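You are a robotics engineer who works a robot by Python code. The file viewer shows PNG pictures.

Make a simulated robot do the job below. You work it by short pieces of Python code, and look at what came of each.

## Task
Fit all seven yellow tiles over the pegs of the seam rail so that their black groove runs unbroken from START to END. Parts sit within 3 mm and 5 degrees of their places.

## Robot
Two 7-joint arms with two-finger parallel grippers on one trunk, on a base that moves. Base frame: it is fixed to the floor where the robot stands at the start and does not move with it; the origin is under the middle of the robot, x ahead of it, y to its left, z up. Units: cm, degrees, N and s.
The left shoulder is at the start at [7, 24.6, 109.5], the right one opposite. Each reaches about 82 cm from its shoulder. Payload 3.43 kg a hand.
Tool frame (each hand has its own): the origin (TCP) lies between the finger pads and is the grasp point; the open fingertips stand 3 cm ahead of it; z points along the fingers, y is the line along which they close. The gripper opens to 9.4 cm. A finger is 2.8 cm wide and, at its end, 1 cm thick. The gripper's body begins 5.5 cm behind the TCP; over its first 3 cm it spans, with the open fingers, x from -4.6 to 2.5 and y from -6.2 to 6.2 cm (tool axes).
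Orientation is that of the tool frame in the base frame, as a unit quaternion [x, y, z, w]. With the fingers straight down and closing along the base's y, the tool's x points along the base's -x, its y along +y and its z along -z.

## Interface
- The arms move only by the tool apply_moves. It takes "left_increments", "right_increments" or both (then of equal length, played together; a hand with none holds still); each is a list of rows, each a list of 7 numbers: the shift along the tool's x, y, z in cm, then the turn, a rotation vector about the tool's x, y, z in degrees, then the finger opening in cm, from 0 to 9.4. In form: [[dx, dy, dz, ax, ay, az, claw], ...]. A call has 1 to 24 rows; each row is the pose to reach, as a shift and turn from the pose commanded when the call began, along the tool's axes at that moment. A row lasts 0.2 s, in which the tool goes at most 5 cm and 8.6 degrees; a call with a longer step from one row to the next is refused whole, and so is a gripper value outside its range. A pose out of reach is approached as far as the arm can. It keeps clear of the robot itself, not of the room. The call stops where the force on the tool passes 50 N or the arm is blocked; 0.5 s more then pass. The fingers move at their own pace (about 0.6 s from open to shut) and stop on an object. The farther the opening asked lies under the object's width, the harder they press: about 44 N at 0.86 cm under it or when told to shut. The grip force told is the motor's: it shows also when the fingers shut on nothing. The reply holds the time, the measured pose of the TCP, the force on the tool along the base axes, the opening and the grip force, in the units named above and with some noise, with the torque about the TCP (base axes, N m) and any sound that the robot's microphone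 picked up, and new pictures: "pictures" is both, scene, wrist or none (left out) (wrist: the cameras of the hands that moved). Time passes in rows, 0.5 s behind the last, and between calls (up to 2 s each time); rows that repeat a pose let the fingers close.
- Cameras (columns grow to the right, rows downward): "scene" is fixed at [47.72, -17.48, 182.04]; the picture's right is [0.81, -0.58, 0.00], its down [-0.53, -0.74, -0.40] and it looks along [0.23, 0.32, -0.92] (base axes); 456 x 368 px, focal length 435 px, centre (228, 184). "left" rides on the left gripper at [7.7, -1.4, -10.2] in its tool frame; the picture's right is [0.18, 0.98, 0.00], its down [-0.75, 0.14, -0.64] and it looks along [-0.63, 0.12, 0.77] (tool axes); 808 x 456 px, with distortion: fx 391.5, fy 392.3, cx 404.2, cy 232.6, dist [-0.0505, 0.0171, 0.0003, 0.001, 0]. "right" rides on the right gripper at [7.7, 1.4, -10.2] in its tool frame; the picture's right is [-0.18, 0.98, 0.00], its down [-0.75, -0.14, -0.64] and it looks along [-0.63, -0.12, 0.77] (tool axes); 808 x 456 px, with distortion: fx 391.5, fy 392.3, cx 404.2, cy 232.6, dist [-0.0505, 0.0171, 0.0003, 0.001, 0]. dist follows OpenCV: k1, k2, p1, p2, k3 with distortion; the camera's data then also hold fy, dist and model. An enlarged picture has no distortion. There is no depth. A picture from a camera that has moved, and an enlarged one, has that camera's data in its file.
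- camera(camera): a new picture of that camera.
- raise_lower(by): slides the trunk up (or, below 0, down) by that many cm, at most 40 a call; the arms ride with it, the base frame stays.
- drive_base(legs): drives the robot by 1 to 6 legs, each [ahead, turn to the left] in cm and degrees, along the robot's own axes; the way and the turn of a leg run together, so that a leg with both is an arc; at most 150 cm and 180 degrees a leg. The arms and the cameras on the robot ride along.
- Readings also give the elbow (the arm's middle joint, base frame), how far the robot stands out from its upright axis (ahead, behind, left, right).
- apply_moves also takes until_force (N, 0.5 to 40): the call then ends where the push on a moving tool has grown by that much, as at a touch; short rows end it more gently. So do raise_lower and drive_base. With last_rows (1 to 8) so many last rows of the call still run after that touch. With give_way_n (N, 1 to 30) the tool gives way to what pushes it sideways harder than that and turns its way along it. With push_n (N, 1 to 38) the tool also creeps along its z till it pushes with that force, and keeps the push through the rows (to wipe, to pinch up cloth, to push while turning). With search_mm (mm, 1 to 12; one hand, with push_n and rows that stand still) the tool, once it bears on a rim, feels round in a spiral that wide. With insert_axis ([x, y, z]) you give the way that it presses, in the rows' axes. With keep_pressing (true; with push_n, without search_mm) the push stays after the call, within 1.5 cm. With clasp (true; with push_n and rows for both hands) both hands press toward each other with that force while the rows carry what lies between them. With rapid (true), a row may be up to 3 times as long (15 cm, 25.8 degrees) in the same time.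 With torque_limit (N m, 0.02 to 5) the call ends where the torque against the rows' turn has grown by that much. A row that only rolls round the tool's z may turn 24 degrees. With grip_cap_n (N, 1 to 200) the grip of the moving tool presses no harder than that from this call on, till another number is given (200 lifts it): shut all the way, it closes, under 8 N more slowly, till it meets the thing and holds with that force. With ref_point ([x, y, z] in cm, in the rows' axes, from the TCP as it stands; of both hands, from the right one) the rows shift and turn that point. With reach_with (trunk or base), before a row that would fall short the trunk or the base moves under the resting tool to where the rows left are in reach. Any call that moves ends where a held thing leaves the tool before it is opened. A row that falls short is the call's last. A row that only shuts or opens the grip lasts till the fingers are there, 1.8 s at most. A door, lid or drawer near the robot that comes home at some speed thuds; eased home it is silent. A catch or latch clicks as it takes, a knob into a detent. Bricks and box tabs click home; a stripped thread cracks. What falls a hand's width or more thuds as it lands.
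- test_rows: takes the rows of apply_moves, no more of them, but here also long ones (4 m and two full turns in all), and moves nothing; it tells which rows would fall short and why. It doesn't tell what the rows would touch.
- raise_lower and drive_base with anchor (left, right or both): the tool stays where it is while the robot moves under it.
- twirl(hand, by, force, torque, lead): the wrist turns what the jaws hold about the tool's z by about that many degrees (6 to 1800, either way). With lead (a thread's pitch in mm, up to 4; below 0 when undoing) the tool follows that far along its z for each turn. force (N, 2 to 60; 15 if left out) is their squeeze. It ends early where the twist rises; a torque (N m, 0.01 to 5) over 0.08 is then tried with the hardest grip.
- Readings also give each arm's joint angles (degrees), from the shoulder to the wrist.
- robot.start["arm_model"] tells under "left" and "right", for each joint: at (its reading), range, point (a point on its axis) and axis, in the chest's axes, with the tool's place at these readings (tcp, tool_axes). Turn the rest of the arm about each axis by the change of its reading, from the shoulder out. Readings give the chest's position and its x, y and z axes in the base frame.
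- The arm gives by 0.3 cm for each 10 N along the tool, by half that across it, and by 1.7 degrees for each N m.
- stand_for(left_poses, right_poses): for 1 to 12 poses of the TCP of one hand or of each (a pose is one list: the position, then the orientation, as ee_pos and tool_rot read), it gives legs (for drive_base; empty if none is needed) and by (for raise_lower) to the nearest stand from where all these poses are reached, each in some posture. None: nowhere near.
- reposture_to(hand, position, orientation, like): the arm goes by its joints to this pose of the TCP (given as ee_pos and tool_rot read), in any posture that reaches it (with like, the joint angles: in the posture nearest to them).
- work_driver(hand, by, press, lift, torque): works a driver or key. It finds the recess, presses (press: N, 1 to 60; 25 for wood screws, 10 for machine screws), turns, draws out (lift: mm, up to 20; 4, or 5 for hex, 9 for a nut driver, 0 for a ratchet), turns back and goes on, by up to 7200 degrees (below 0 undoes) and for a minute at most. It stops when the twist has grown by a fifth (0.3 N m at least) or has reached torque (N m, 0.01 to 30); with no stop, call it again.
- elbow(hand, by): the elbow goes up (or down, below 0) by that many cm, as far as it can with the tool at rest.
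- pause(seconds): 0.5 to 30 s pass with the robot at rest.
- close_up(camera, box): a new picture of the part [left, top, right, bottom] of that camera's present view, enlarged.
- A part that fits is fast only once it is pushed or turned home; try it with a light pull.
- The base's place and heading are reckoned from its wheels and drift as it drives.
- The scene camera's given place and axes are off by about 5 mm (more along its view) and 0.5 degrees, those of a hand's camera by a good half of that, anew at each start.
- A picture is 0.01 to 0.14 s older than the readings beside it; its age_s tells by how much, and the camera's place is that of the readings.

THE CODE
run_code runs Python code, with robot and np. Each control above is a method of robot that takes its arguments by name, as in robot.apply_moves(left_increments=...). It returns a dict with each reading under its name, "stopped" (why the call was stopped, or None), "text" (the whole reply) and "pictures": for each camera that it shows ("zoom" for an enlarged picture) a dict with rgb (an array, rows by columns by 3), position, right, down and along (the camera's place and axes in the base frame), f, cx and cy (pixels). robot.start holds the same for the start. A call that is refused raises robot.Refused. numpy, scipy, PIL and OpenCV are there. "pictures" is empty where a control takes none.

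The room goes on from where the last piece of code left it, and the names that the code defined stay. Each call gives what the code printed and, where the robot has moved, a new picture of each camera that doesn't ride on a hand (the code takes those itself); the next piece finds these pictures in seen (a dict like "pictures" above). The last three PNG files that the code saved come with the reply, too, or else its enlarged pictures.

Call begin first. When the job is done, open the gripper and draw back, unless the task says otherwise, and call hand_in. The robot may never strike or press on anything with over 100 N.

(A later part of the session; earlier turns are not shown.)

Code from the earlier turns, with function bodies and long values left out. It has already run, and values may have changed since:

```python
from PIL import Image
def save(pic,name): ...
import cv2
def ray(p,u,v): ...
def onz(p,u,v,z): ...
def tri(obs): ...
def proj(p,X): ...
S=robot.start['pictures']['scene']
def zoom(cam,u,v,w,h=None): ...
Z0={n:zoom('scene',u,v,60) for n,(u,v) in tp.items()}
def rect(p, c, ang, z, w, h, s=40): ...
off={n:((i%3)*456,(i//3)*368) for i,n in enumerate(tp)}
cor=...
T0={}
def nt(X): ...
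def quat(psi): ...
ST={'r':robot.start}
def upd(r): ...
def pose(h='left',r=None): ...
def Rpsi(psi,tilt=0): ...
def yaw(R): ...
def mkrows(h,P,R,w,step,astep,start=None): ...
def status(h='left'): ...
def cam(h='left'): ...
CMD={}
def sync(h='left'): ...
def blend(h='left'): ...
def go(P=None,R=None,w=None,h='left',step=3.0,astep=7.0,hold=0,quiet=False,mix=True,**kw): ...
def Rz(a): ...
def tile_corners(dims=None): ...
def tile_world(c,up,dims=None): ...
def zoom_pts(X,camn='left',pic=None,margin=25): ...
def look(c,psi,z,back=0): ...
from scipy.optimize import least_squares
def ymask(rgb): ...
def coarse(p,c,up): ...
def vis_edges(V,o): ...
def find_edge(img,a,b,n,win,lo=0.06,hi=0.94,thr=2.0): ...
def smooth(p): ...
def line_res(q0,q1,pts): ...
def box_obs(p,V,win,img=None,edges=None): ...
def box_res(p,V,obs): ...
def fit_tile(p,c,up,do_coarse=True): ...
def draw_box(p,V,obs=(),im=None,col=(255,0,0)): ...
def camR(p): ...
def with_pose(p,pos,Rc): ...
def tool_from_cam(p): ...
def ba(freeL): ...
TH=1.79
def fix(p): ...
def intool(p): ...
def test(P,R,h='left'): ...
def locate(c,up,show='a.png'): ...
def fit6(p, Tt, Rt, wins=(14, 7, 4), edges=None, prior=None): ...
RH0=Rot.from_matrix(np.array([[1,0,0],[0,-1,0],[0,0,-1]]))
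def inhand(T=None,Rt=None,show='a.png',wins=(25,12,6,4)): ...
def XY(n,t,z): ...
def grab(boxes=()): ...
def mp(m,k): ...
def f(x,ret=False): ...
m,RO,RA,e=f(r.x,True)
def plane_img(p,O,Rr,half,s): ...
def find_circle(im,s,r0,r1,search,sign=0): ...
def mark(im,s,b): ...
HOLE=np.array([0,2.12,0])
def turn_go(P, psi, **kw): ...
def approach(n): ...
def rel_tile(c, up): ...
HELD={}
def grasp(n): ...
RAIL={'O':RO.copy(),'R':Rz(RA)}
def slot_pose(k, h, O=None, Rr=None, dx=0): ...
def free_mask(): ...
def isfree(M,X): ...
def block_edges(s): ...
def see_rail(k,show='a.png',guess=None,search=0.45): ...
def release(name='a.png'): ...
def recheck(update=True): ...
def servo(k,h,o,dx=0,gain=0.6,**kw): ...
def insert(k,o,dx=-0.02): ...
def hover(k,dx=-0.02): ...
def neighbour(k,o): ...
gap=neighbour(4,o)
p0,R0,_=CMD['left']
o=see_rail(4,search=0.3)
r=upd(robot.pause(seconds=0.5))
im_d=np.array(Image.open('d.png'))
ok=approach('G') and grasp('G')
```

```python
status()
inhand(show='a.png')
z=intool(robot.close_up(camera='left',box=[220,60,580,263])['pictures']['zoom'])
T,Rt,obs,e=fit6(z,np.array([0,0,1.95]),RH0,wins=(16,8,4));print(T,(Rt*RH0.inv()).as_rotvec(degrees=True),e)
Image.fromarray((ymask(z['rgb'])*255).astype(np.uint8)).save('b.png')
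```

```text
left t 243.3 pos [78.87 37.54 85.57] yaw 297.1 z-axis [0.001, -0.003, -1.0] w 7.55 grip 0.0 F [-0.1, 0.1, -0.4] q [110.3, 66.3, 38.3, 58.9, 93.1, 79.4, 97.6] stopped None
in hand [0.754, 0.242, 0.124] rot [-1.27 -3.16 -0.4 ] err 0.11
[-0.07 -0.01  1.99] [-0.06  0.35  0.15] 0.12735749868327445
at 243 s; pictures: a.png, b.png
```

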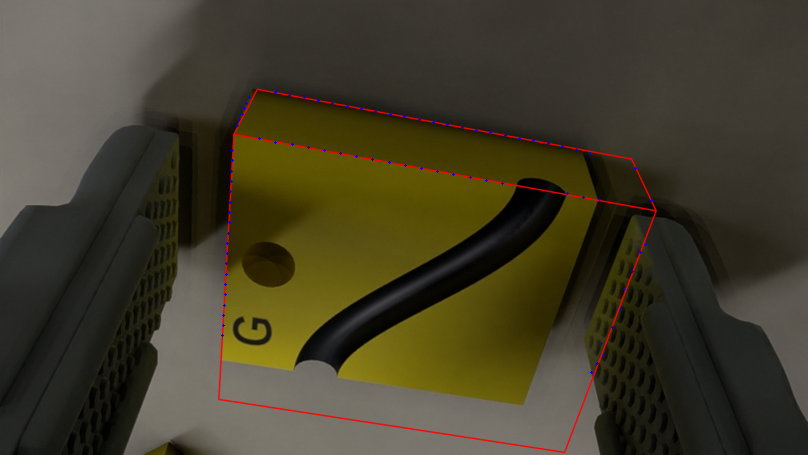

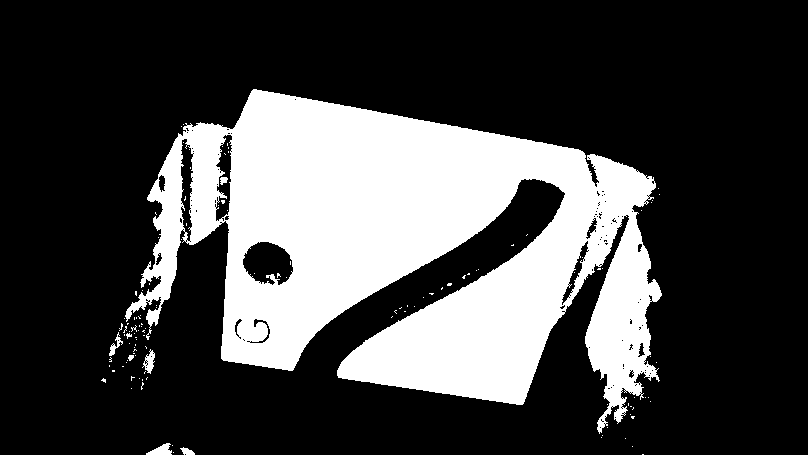

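```python
def ymask(rgb):
    a=cv2.GaussianBlur(rgb,(0,0),1.0).astype(float);mx=a.max(2)
    return ((np.minimum(a[...,0],a[...,1])-a[...,2])/(mx+10)>0.45)&(a[...,1]>0.78*a[...,0])&(mx>48)
go(w=5.9,hold=2,quiet=True);go(w=4.0,hold=5,grip_cap_n=25,quiet=True)
P=CMD['left'][0];go(P+[0,0,2],step=0.7,quiet=True);go(P+[0,0,8],step=2)
HELD['T'],HELD['R']=inhand(show='c.png')
if abs(HELD['T']-[0,0,1.95]).max()<0.3:
    o,ok=hover(3);gap=neighbour(3,o);print(ok,ST['r']['left_elbow']);status()
```

```text
left t 248.5 pos [79.06 37.57 93.72] yaw 297.2 z-axis [-0.003, -0.001, -1.0] w 5.56 grip 23.0 F [-0.1, 0.9, -0.5] q [124.9, 68.1, 35.0, 62.1, 84.5, 92.1, 94.5] stopped None
in hand [-0.082, -0.008, 1.984] rot [0.11 0.21 0.15] err 0.14
held change [0.007, -0.0, -0.002] [-0.15  0.08 -0.09] err 0.11 pts 122
pegs [(4, 0.83)] edges 0 res [-0.  0.] | hole-peg [-0.052, 0.061, 2.729] rot [-0.06 -0.03  0.05]
pegs [(4, 0.82)] edges 0 res [ 0. -0.] | hole-peg [0.007, -0.003, 2.318] rot [-0.  0. -0.]
neighbour [-0.036, -0.014, 0.061, -0.038] edges 3 gap far/near [0.042, 0.038]
True [30.58, 44.79, 107.22]
left t 258.7 pos [61.49 32.16 88.61] yaw 71.2 z-axis [0.002, 0.004, -1.0] w 5.56 grip 22.4 F [-0.7, -0.3, -1.9] q [127.2, 111.2, 50.6, 114.6, 40.1, 111.8, -118.0] stopped None
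at 259 s; pictures: scene, c.png, a.png
```

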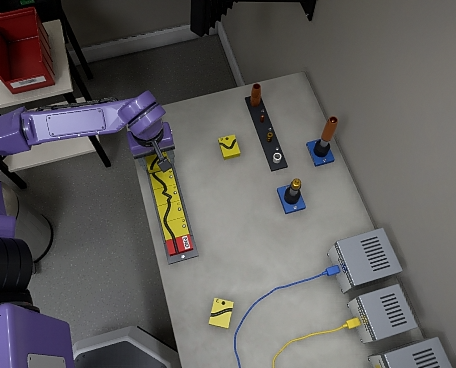

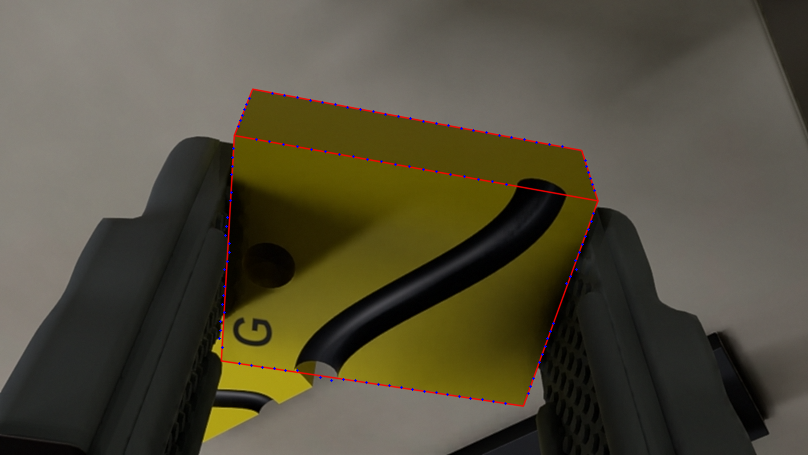

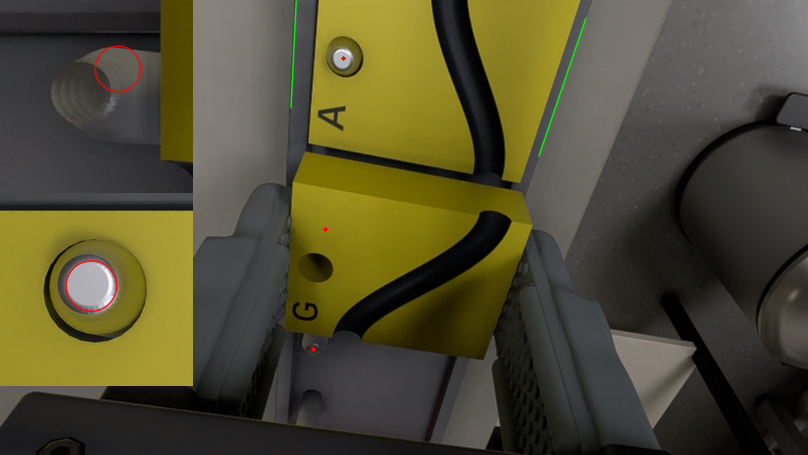

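```python
def insert(k,o,dx=-0.04,dx2=-0.01):
    r,g=servo(k,1.3,o,dx=dx,step=0.1,until_force=4)
    print('F',r['left_contact_force'],r['stopped'])
    o=see_rail(k,guess=g,search=0.3)
    if r['stopped']: return o,False
    r,g=servo(k,-0.4,o,dx=dx2,step=0.1,until_force=6);st=r['stopped']
    o=see_rail(k,guess=g,search=0.3)
    r=upd(robot.pause(seconds=0.5));print('mean F',r['left_mean force'])
    save(robot.close_up(camera='left',box=[250,80,550,249])['pictures']['zoom'],'b.png')
    return o,bool(st) and abs(o[2][2])<0.2
o,ok=insert(3,o);print(ok)
```

```text
F [0.2, 0.4, -0.1] None
pegs [(4, 0.81)] edges 0 res [ 0. -0.] | hole-peg [0.029, -0.003, 1.286] rot [-0.  0. -0.]
left t 265.4 pos [61.51 32.27 86.48] yaw 71.2 z-axis [0.003, 0.002, -1.0] w 5.56 grip 22.4 F [1.4, 0.3, 1.0] q [127.9, 111.2, 46.5, 113.5, 40.9, 107.1, -115.9] stopped stopped in row 17 (left hand): the force on the tool changed by as much as was asked; the commanded pose now lies on the row's line, as far along as the tool got
pegs [(4, 0.8)] edges 0 res [-0. -0.] | hole-peg [0.004, 0.035, 0.166] rot [ 0.17 -0.06 -0.11]
mean F [-0.06, -0.16, 0.28]
True
at 266 s; pictures: scene, a.png, b.png
```

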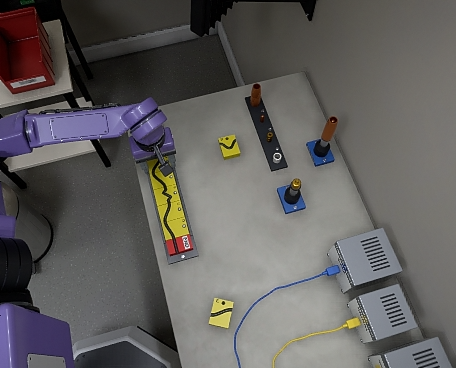

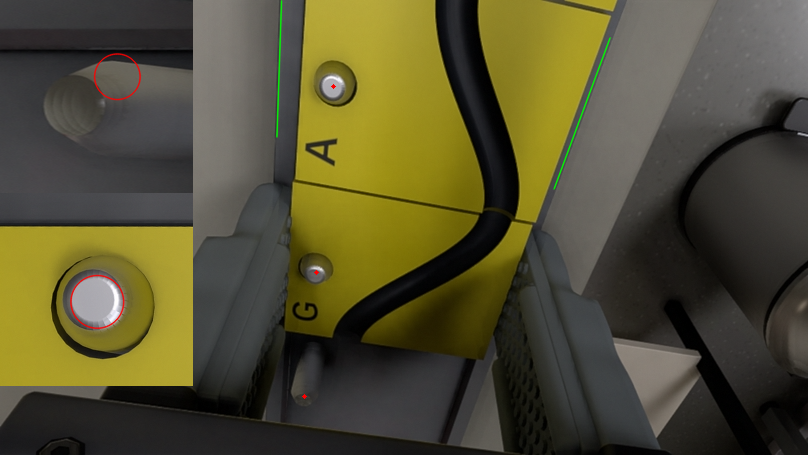

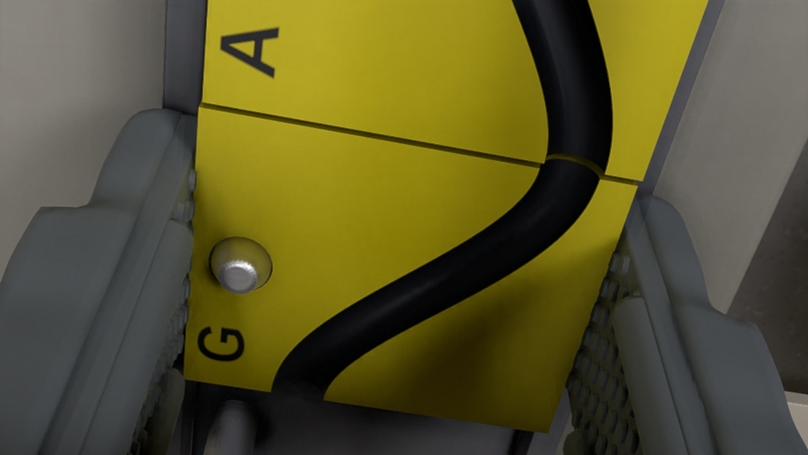

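```python
release('d.png');im_d=np.array(Image.open('d.png'))
ok=approach('B') and grasp('B');print(ok,ST['r']['left_elbow'])
Image.fromarray(im_d).save('d2.png')
```

```text
left t 269.8 pos [61.71 32.27 94.43] yaw 71.2 z-axis [0.003, 0.002, -1.0] w 6.75 grip 0.0 F [-0.3, -0.1, 0.3] q [124.8, 109.5, 61.5, 115.6, 39.4, 122.7, -123.5] stopped None
tile [79.27 26.8  83.54] up 70.61 err 0.15
left t 275.0 pos [79.33 26.96 88.2 ] yaw 160.4 z-axis [0.001, 0.004, -1.0] w 7.53 grip 0.0 F [-0.3, -0.4, -0.6] q [108.0, 64.5, 51.7, 71.0, 79.9, 85.6, -23.4] stopped None
tile [79.25 26.71 83.58] up 70.46 err 0.22
in hand [0.06, -0.078, 1.93] rot [-0.23  0.2   0.1 ] err 0.12
left t 282.0 pos [79.08 26.57 92.51] yaw 160.4 z-axis [0.002, 0.002, -1.0] w 5.54 grip 22.4 F [-0.8, 0.2, -0.2] q [115.0, 65.8, 50.5, 73.6, 76.8, 92.4, -24.9] stopped None
in hand [0.021, -0.006, 1.915] rot [-0.29  0.02 -0.  ] err 0.09
True [47.43, 36.19, 118.07]
at 282 s; pictures: scene, a.png, c.png, d2.png
```

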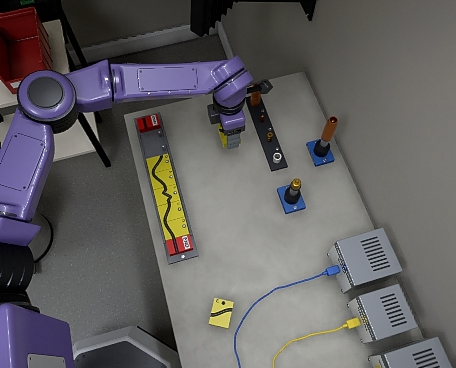

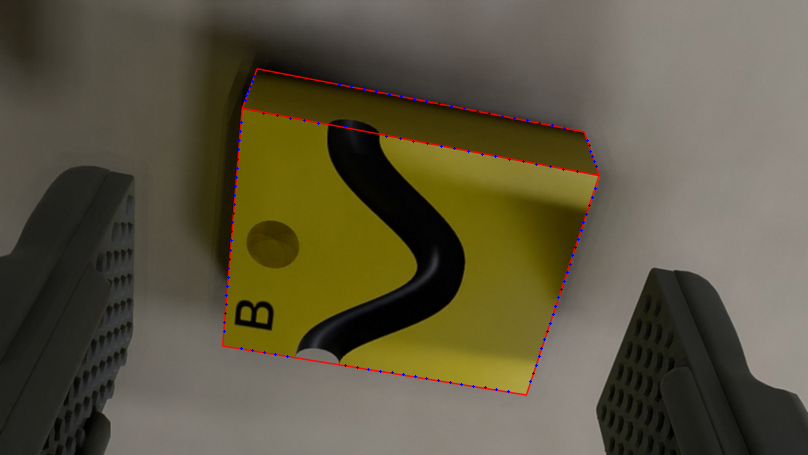

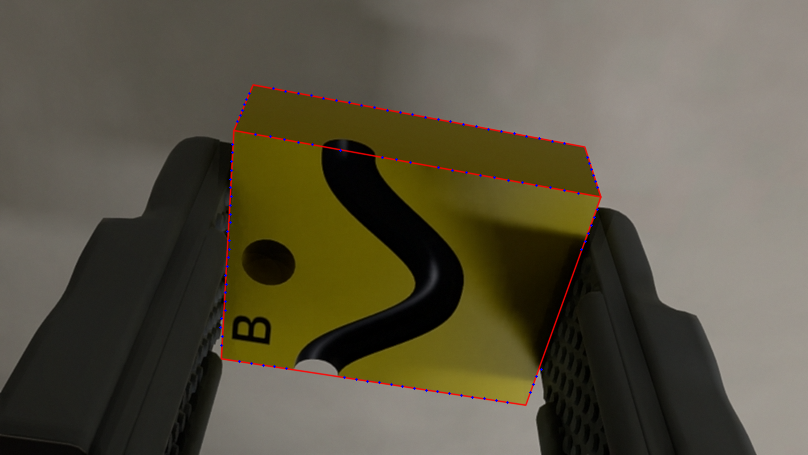

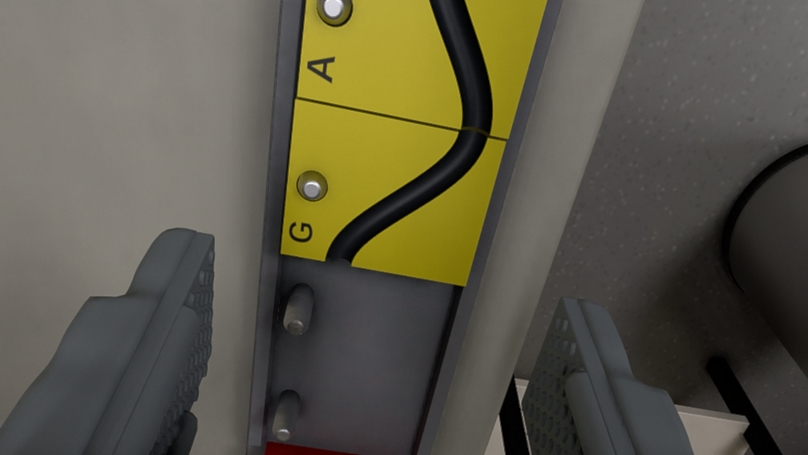

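```python
o,ok=hover(2);gap=neighbour(2,o);print(ok,ST['r']['left_elbow'])
Image.open('a.png').save('c.png')
if ok and gap.min()>0.03: o,ok=insert(2,o,dx=-0.02,dx2=0.04);print(ok)
```

```text
held change [0.006, -0.001, -0.016] [0.26 0.1  0.13] err 0.12 pts 123
pegs [(3, 0.82)] edges 0 res [-0.  0.] | hole-peg [-0.011, 0.008, 2.747] rot [ 0.15 -0.05 -0.07]
pegs [(3, 0.82)] edges 0 res [ 0. -0.] | hole-peg [-0.011, -0.008, 2.328] rot [-0.  0. -0.]
neighbour [-0.052, 0.026, 0.017, -0.065] edges 3 gap far/near [0.044, 0.038]
True [30.55, 44.87, 107.44]
F [-0.7, -0.6, -1.1] None
pegs [(3, 0.82)] edges 0 res [-0.  0.] | hole-peg [-0.04, 0.053, 1.31] rot [ 0. -0.  0.]
left t 294.3 pos [62.96 36.45 86.18] yaw 71.2 z-axis [0.007, -0.003, -1.0] w 5.54 grip 22.4 F [0.1, -0.1, 0.0] q [127.1, 111.1, 48.7, 106.0, 42.9, 105.8, -122.9] stopped stopped in row 18 (left hand): the force on the tool changed by as much as was asked; the commanded pose now lies on the row's line, as far along as the tool got
pegs [(1, 0.53), (3, 0.81)] edges 0 res [ 0. -0. -0.  0.] | hole-peg [-0.027, 0.061, -0.142] rot [ 0.25 -0.09  0.  ]
mean F [-0.07, 0.05, 0.6]
True
at 295 s; pictures: scene, c.png, a.png, b.png
```

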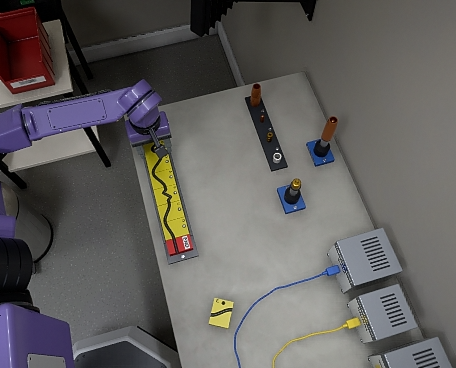

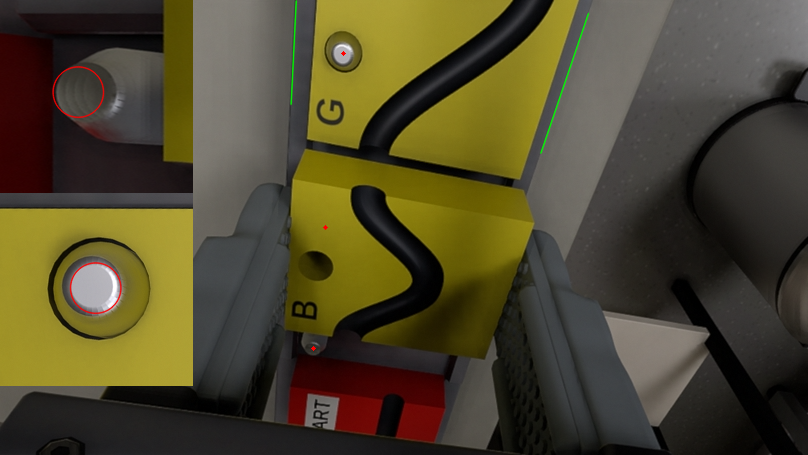

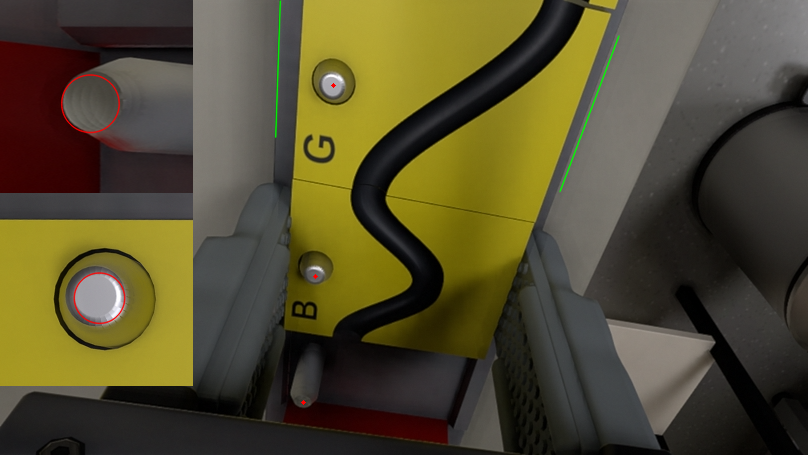

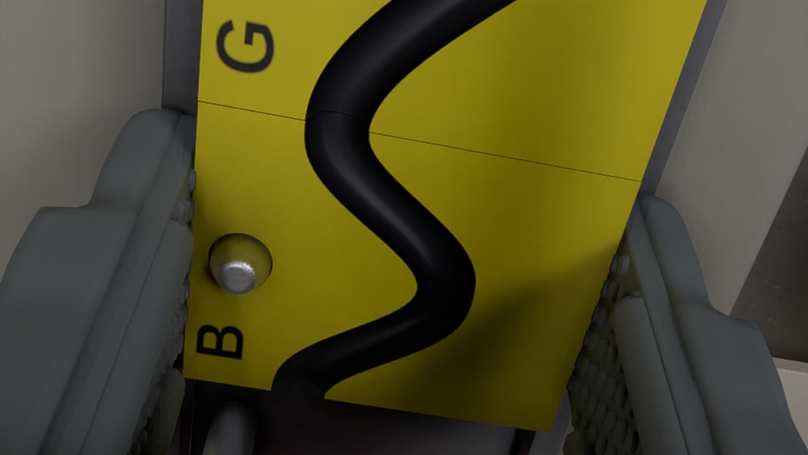

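```python
release('d.png');im_d=np.array(Image.open('d.png'))
ok=approach('E') and grasp('E');print(ok,ST['r']['left_elbow'])
Image.fromarray(im_d).save('d2.png')
```

```text
left t 298.5 pos [63.05 36.41 94.26] yaw 71.2 z-axis [0.0, 0.003, -1.0] w 6.74 grip 0.1 F [-1.0, -0.7, 0.2] q [123.5, 109.3, 63.1, 108.1, 39.7, 121.4, -130.3] stopped None
tile [54.04 -6.14 83.53] up 42.34 err 0.15
left t 304.5 pos [54.36 -6.24 88.24] yaw 132.5 z-axis [-0.002, 0.001, -1.0] w 7.57 grip 0.1 F [0.1, 0.0, 0.0] q [108.5, 40.0, 59.3, 119.4, 71.2, 79.5, 24.1] stopped None
tile [54.19 -6.08 83.47] up 42.39 err 0.14
in hand [0.091, -0.032, 1.978] rot [-0.08  0.24 -0.  ] err 0.08
left t 311.9 pos [53.72 -5.98 92.54] yaw 132.4 z-axis [-0.002, 0.001, -1.0] w 5.57 grip 22.1 F [-1.1, 0.3, 0.1] q [113.8, 41.8, 61.5, 121.6, 75.0, 84.1, 21.4] stopped None
in hand [0.039, -0.004, 1.907] rot [0.18 0.25 0.1 ] err 0.11
True [52.79, 25.75, 122.39]
at 312 s; pictures: scene, a.png, c.png, d2.png
```

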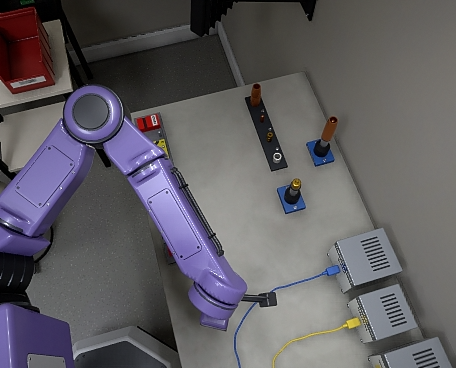

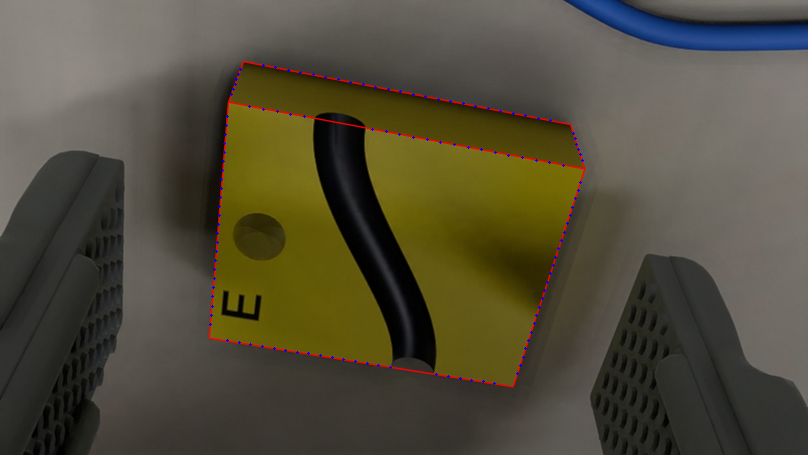

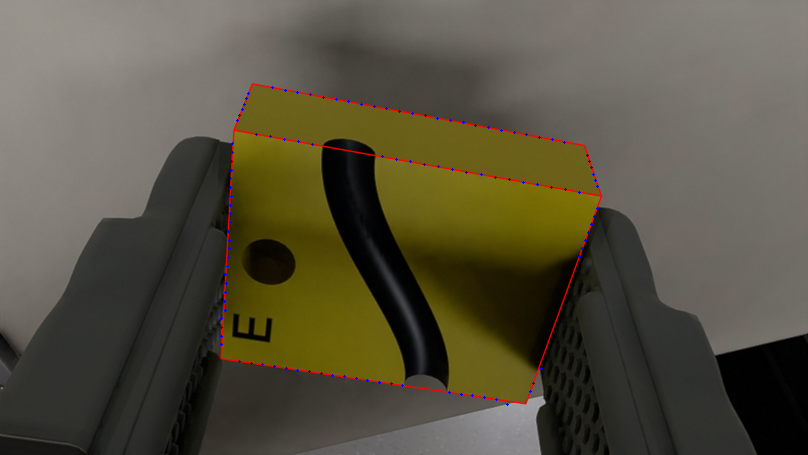

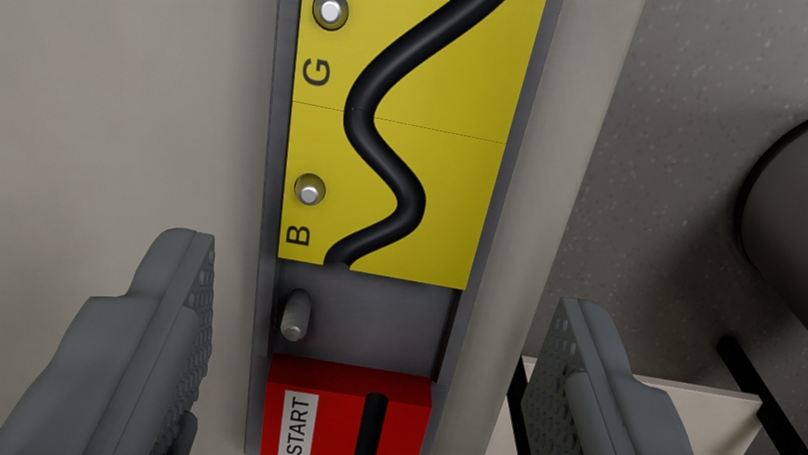

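```python
o,ok=hover(1,dx=0.0);gap=neighbour(1,o);print(ok,ST['r']['left_elbow']);status()
```

```text
held change [0.001, -0.001, -0.004] [0.09 0.02 0.05] err 0.17 pts 125
pegs [(2, 0.83)] edges 3 res [-0.1 -0. ] | hole-peg [-0.096, 0.16, 2.768] rot [-0.01 -0.01  0.19]
pegs [(2, 0.82)] edges 3 res [-0.1 -0.1] | hole-peg [0.007, 0.008, 2.257] rot [-0.02  0.01  0.18]
neighbour [0.017, 0.025, -0.001, 0.062] edges 3 gap far/near [0.092, 0.08]
True [31.07, 44.83, 108.22]
left t 317.9 pos [64.45 40.67 88.53] yaw 71.5 z-axis [-0.005, 0.006, -1.0] w 5.57 grip 21.9 F [-0.1, -0.4, 0.3] q [126.3, 109.1, 53.4, 98.4, 43.1, 109.7, -131.5] stopped None
at 318 s; pictures: scene, a.png
```

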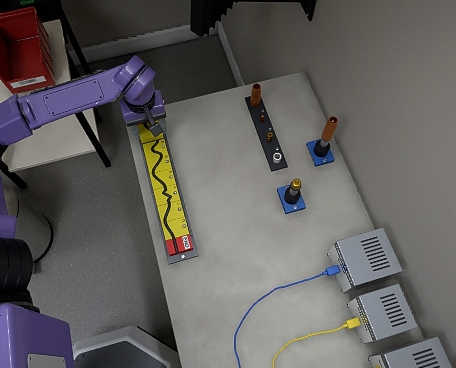

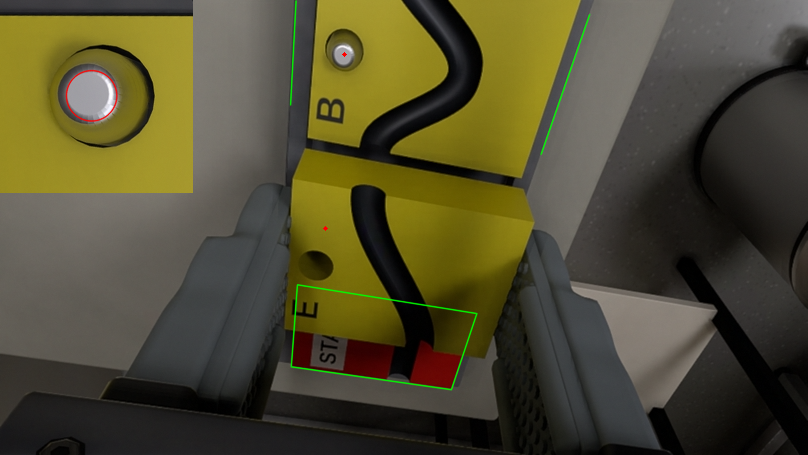

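```python
o,ok=insert(1,o,dx=0.005,dx2=0.0);print(ok)
```

```text
F [1.2, 2.1, -0.3] None
pegs [(2, 0.81)] edges 3 res [-0.  -0.2] | hole-peg [0.042, -0.022, 1.326] rot [-0.02  0.04 -0.19]
left t 324.7 pos [64.43 40.69 86.36] yaw 71.0 z-axis [0.0, 0.003, -1.0] w 5.57 grip 21.8 F [0.1, 0.1, 0.3] q [127.2, 109.3, 49.4, 97.6, 44.7, 104.8, -129.6] stopped stopped in row 18 (left hand): the force on the tool changed by as much as was asked; the commanded pose now lies on the row's line, as far along as the tool got
code29:17: RuntimeWarning: invalid value encountered in cast
  q=np.round(proj(FULL,X)).astype(int);ok=(q[:,0]>=0)&(q[:,0]<808)&(q[:,1]>=0)&(q[:,1]<456)
pegs [(2, 0.8)] edges 3 res [0. 0.] | hole-peg [0.026, 0.015, -0.024] rot [ 0.13 -0.05 -0.24]
mean F [0.33, 0.93, 0.99]
True
at 325 s; pictures: scene, a.png, b.png
```

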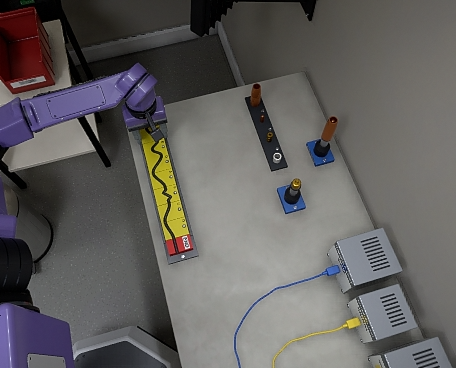

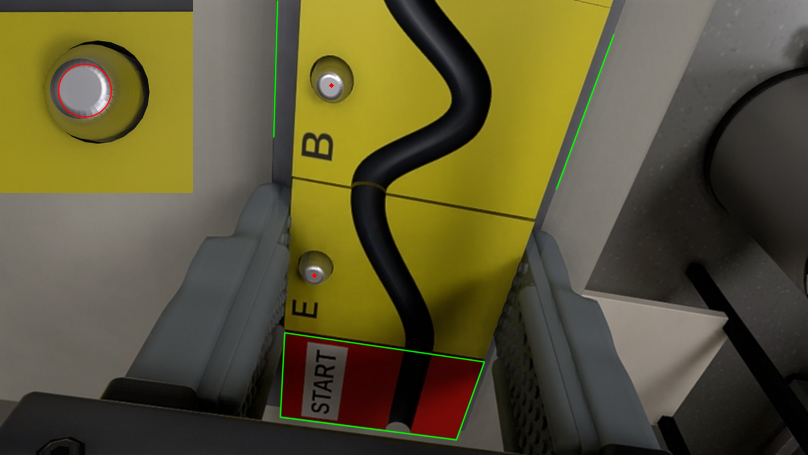

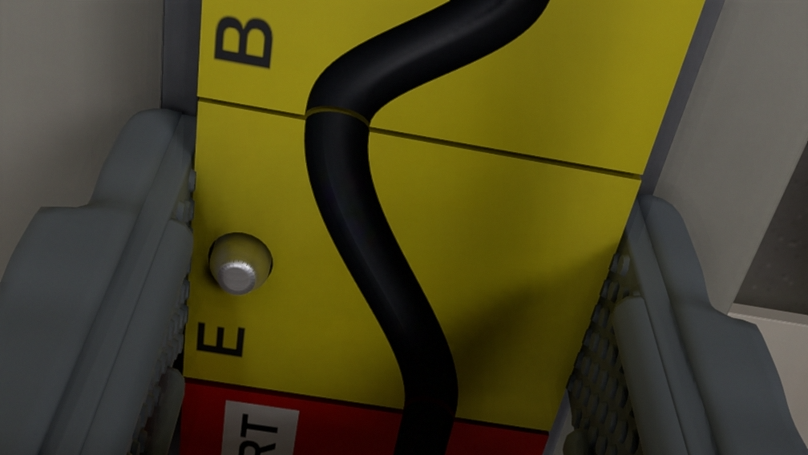

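```python
release('d.png')
ims=[]
go(XY(56,57,96),Rpsi(161),w=9.4,quiet=True)
for t in (57,47.5,37):
    go(XY(55,t,94),Rpsi(161),hold=2,quiet=True)
    ims.append(robot.close_up(camera='left',box=[260,150,530,302])['pictures']['zoom']['rgb'][:455])
go(XY(50,46.5,106),Rpsi(161),hold=2)
p=fix(cam());ims.append(zoom_pts(RAIL['O']+RAIL['R'].apply([[-19,0,1],[19,0,1]]),pic=p,margin=10)['rgb'][:455])
Image.fromarray(np.vstack([np.hstack(ims[:2]),np.hstack(ims[2:])])).save('a.png')
```

```text
left t 328.8 pos [64.5  40.73 94.28] yaw 71.0 z-axis [0.004, 0.005, -1.0] w 6.76 grip 0.1 F [0.1, -0.7, 0.0] q [123.0, 108.2, 64.5, 99.7, 39.8, 120.6, -137.6] stopped None
left t 337.6 pos [ 62.45  27.13 105.95] yaw 161.0 z-axis [0.002, -0.002, -1.0] w 9.36 grip 0.1 F [-0.3, -0.4, -0.2] q [140.7, 97.4, 61.4, 113.9, 34.8, 146.6, -39.7] stopped None
at 338 s; pictures: scene, d.png, a.png
```

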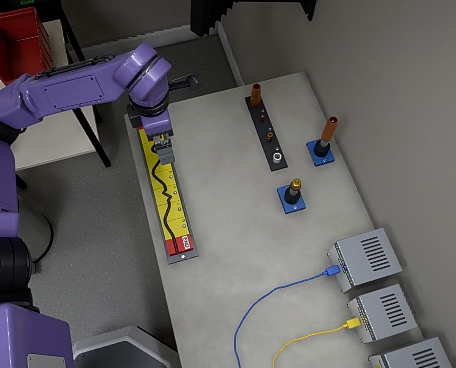

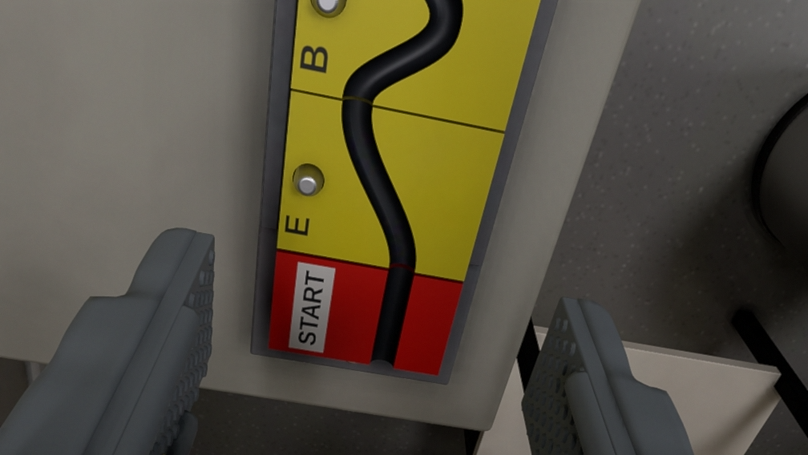

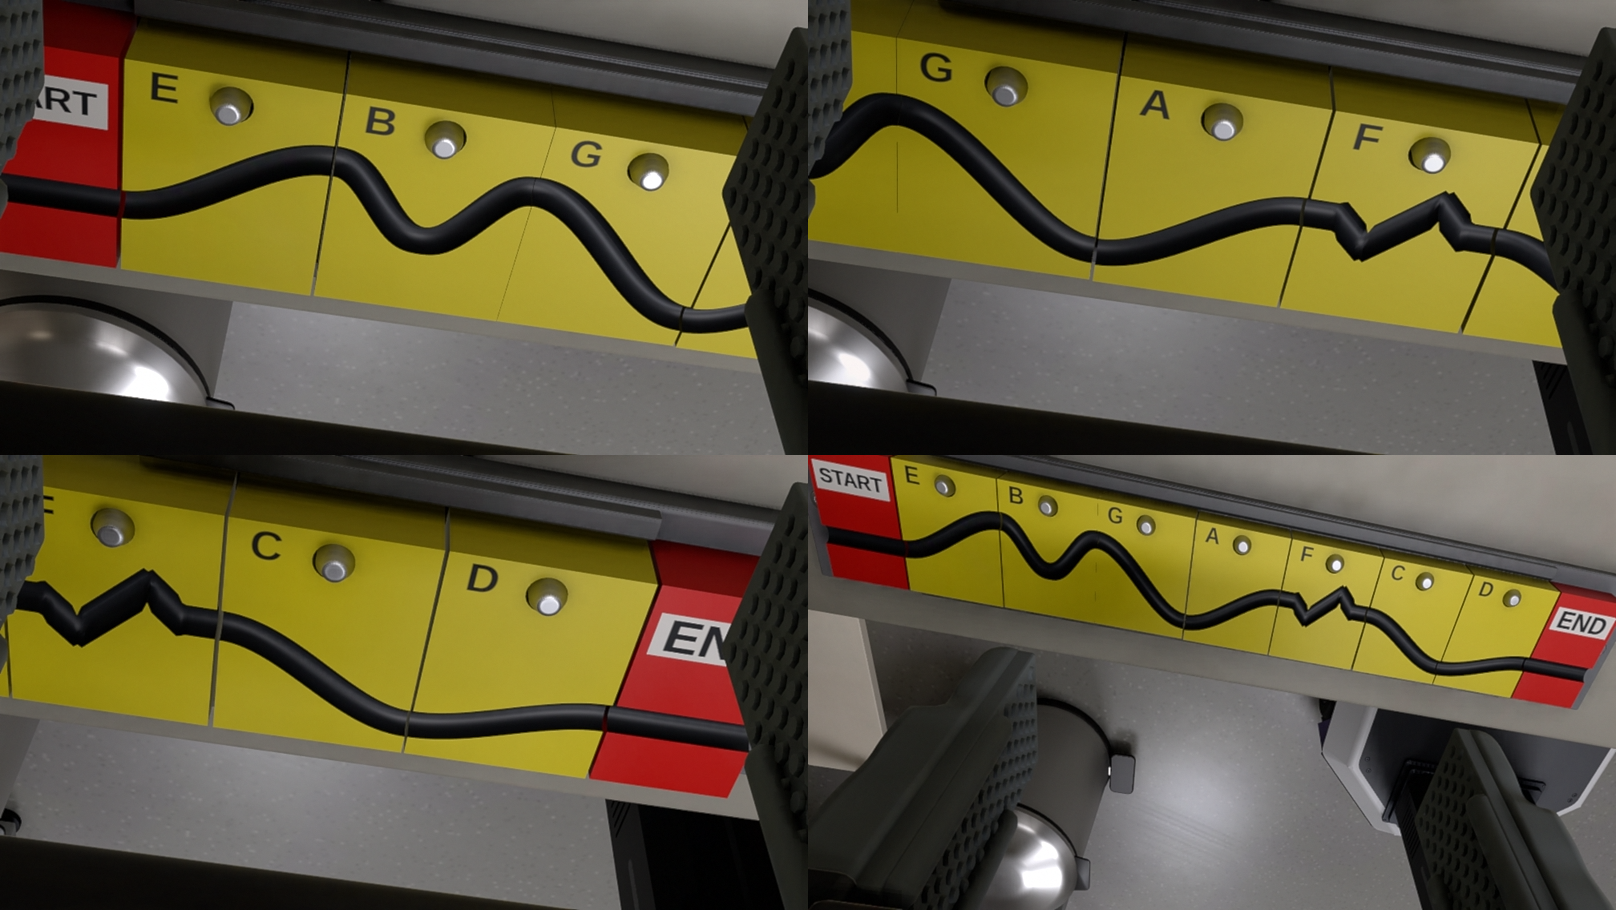

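```python
go(XY(47,36,108),Rpsi(100))
r=upd(robot.drive_base(legs=[[-12,0]]));print(r['stopped']);r=upd(robot.pause(seconds=2));sync();status()
s1=robot.camera(camera='scene')['pictures']['scene']
Image.fromarray(cv2.resize(np.hstack([S['rgb'],s1['rgb']]),None,fx=1.7,fy=1.7,interpolation=cv2.INTER_CUBIC)).save('a.png')
# top view of the row in the scene camera's own frame, with the slots drawn from the START and END blocks
cs,ce=T0['START'][0],T0['END'][0]
zs=zoom('scene',149,122,60);ze=zoom('scene',180,244,60)
ZR=84.4
cs=np.mean([onz(Z0['START'],u-off['START'][0],v-off['START'][1],ZR) for u,v in cor['START']],0)
ce=np.mean([onz(Z0['END'],u-off['END'][0],v-off['END'][1],ZR) for u,v in cor['END']],0)
ax=(ce-cs)/np.linalg.norm(ce-cs);ang=np.degrees(np.arctan2(ax[1],ax[0]));pitch=m['pitch']*np.linalg.norm(ce-cs)/(2*m['bx']+m['bw'])
strip=[]
for k in range(0,9):
    c=(cs+ce)/2+ax*(k-4)*pitch;u,v=proj(S,c)[0];z=zoom('scene',u,v,70)
    strip.append(rect(z,c,ang,ZR,pitch,7.5,40))
    if 1<=k<=7:
        Rt=Rz(ang);im=plane_img(z,c+Rt.apply(HOLE),Rt,0.8,120);b=find_circle(im,120,0.41,0.45,0.3,1)
        print('EBGAFCD'[k-1],'hole offset from its place, mm: %.1f %.1f'%(10*b[1],10*b[2]),'score %.2f'%b[0])
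Image.fromarray(np.hstack(strip)).save('b.png')
```

```text
left t 339.9 pos [ 56.07  18.38 107.95] yaw 100.0 z-axis [0.003, -0.003, -1.0] w 9.36 grip 0.0 F [-0.2, -0.5, -0.5] q [141.2, 92.5, 64.5, 128.9, 48.5, 143.8, -77.5] stopped None
None
left t 343.3 pos [ 44.78  22.46 107.96] yaw 100.1 z-axis [0.002, -0.001, -1.0] w 9.36 grip 0.1 F [0.1, 0.1, 0.3] q [141.2, 92.3, 64.5, 128.8, 48.4, 143.8, -77.6] stopped None
E hole offset from its place, mm: -0.3 -0.4 score 0.65
B hole offset from its place, mm: -0.3 -0.4 score 0.74
G hole offset from its place, mm: -0.8 -0.3 score 0.83
A hole offset from its place, mm: -0.7 -0.7 score 0.84
F hole offset from its place, mm: -0.8 -0.8 score 0.84
C hole offset from its place, mm: -0.8 -0.8 score 0.83
D hole offset from its place, mm: -0.6 -0.6 score 0.85
at 343 s; pictures: scene, a.png, b.png
```

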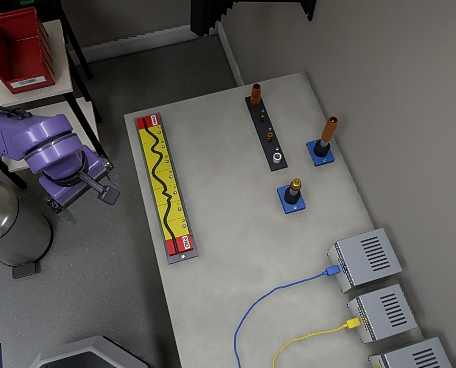

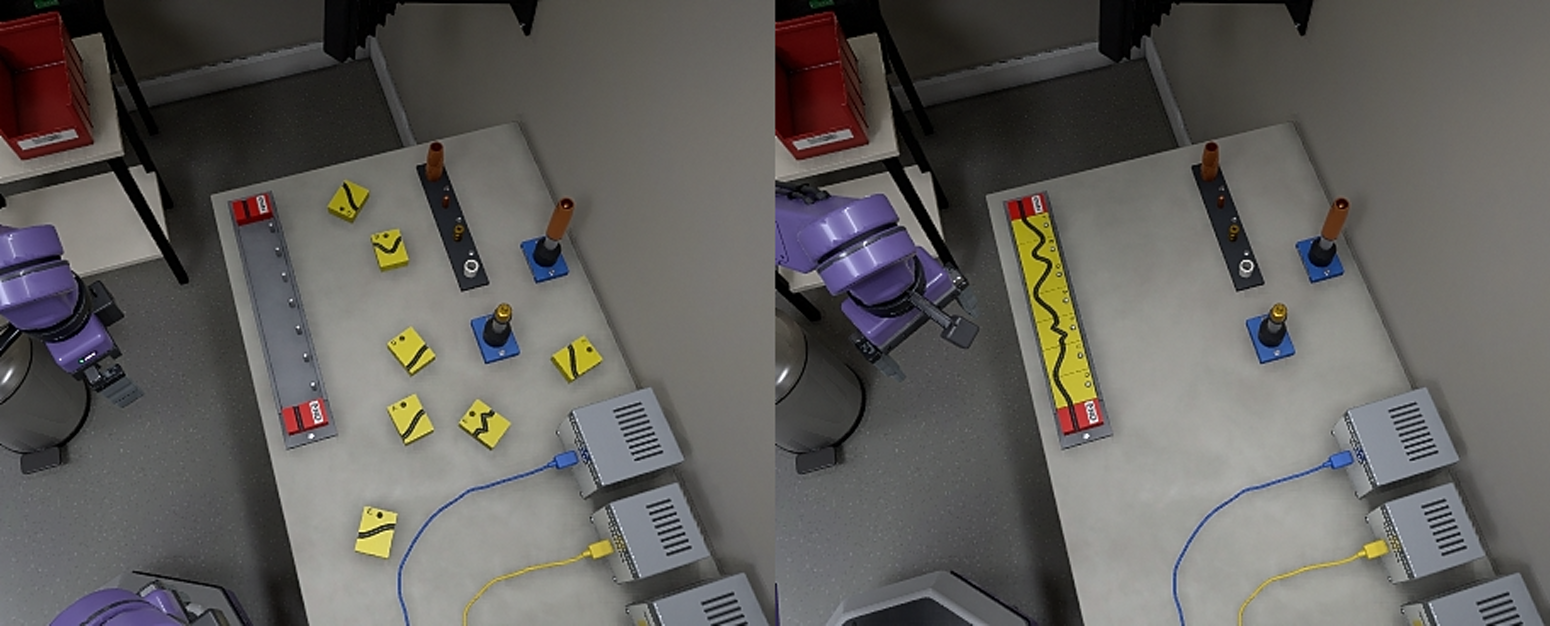

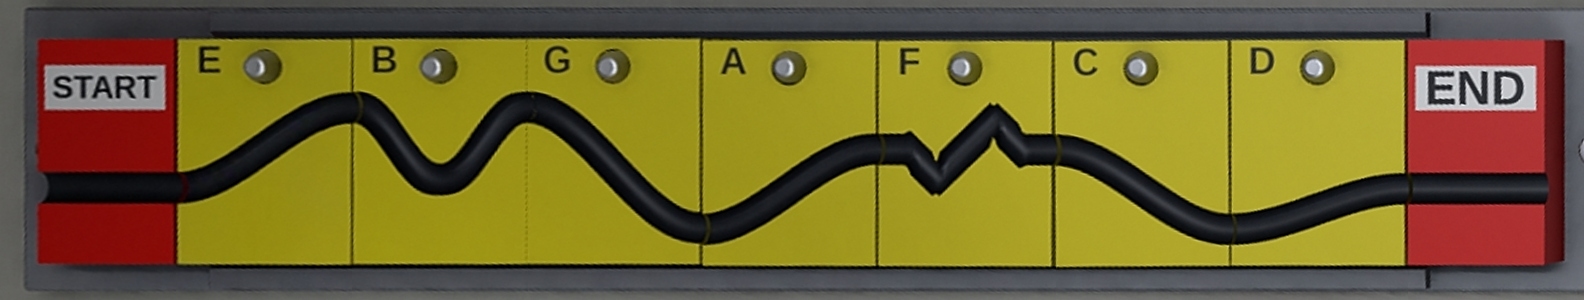

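Request:
hand_in()

```text
Handed in.
```

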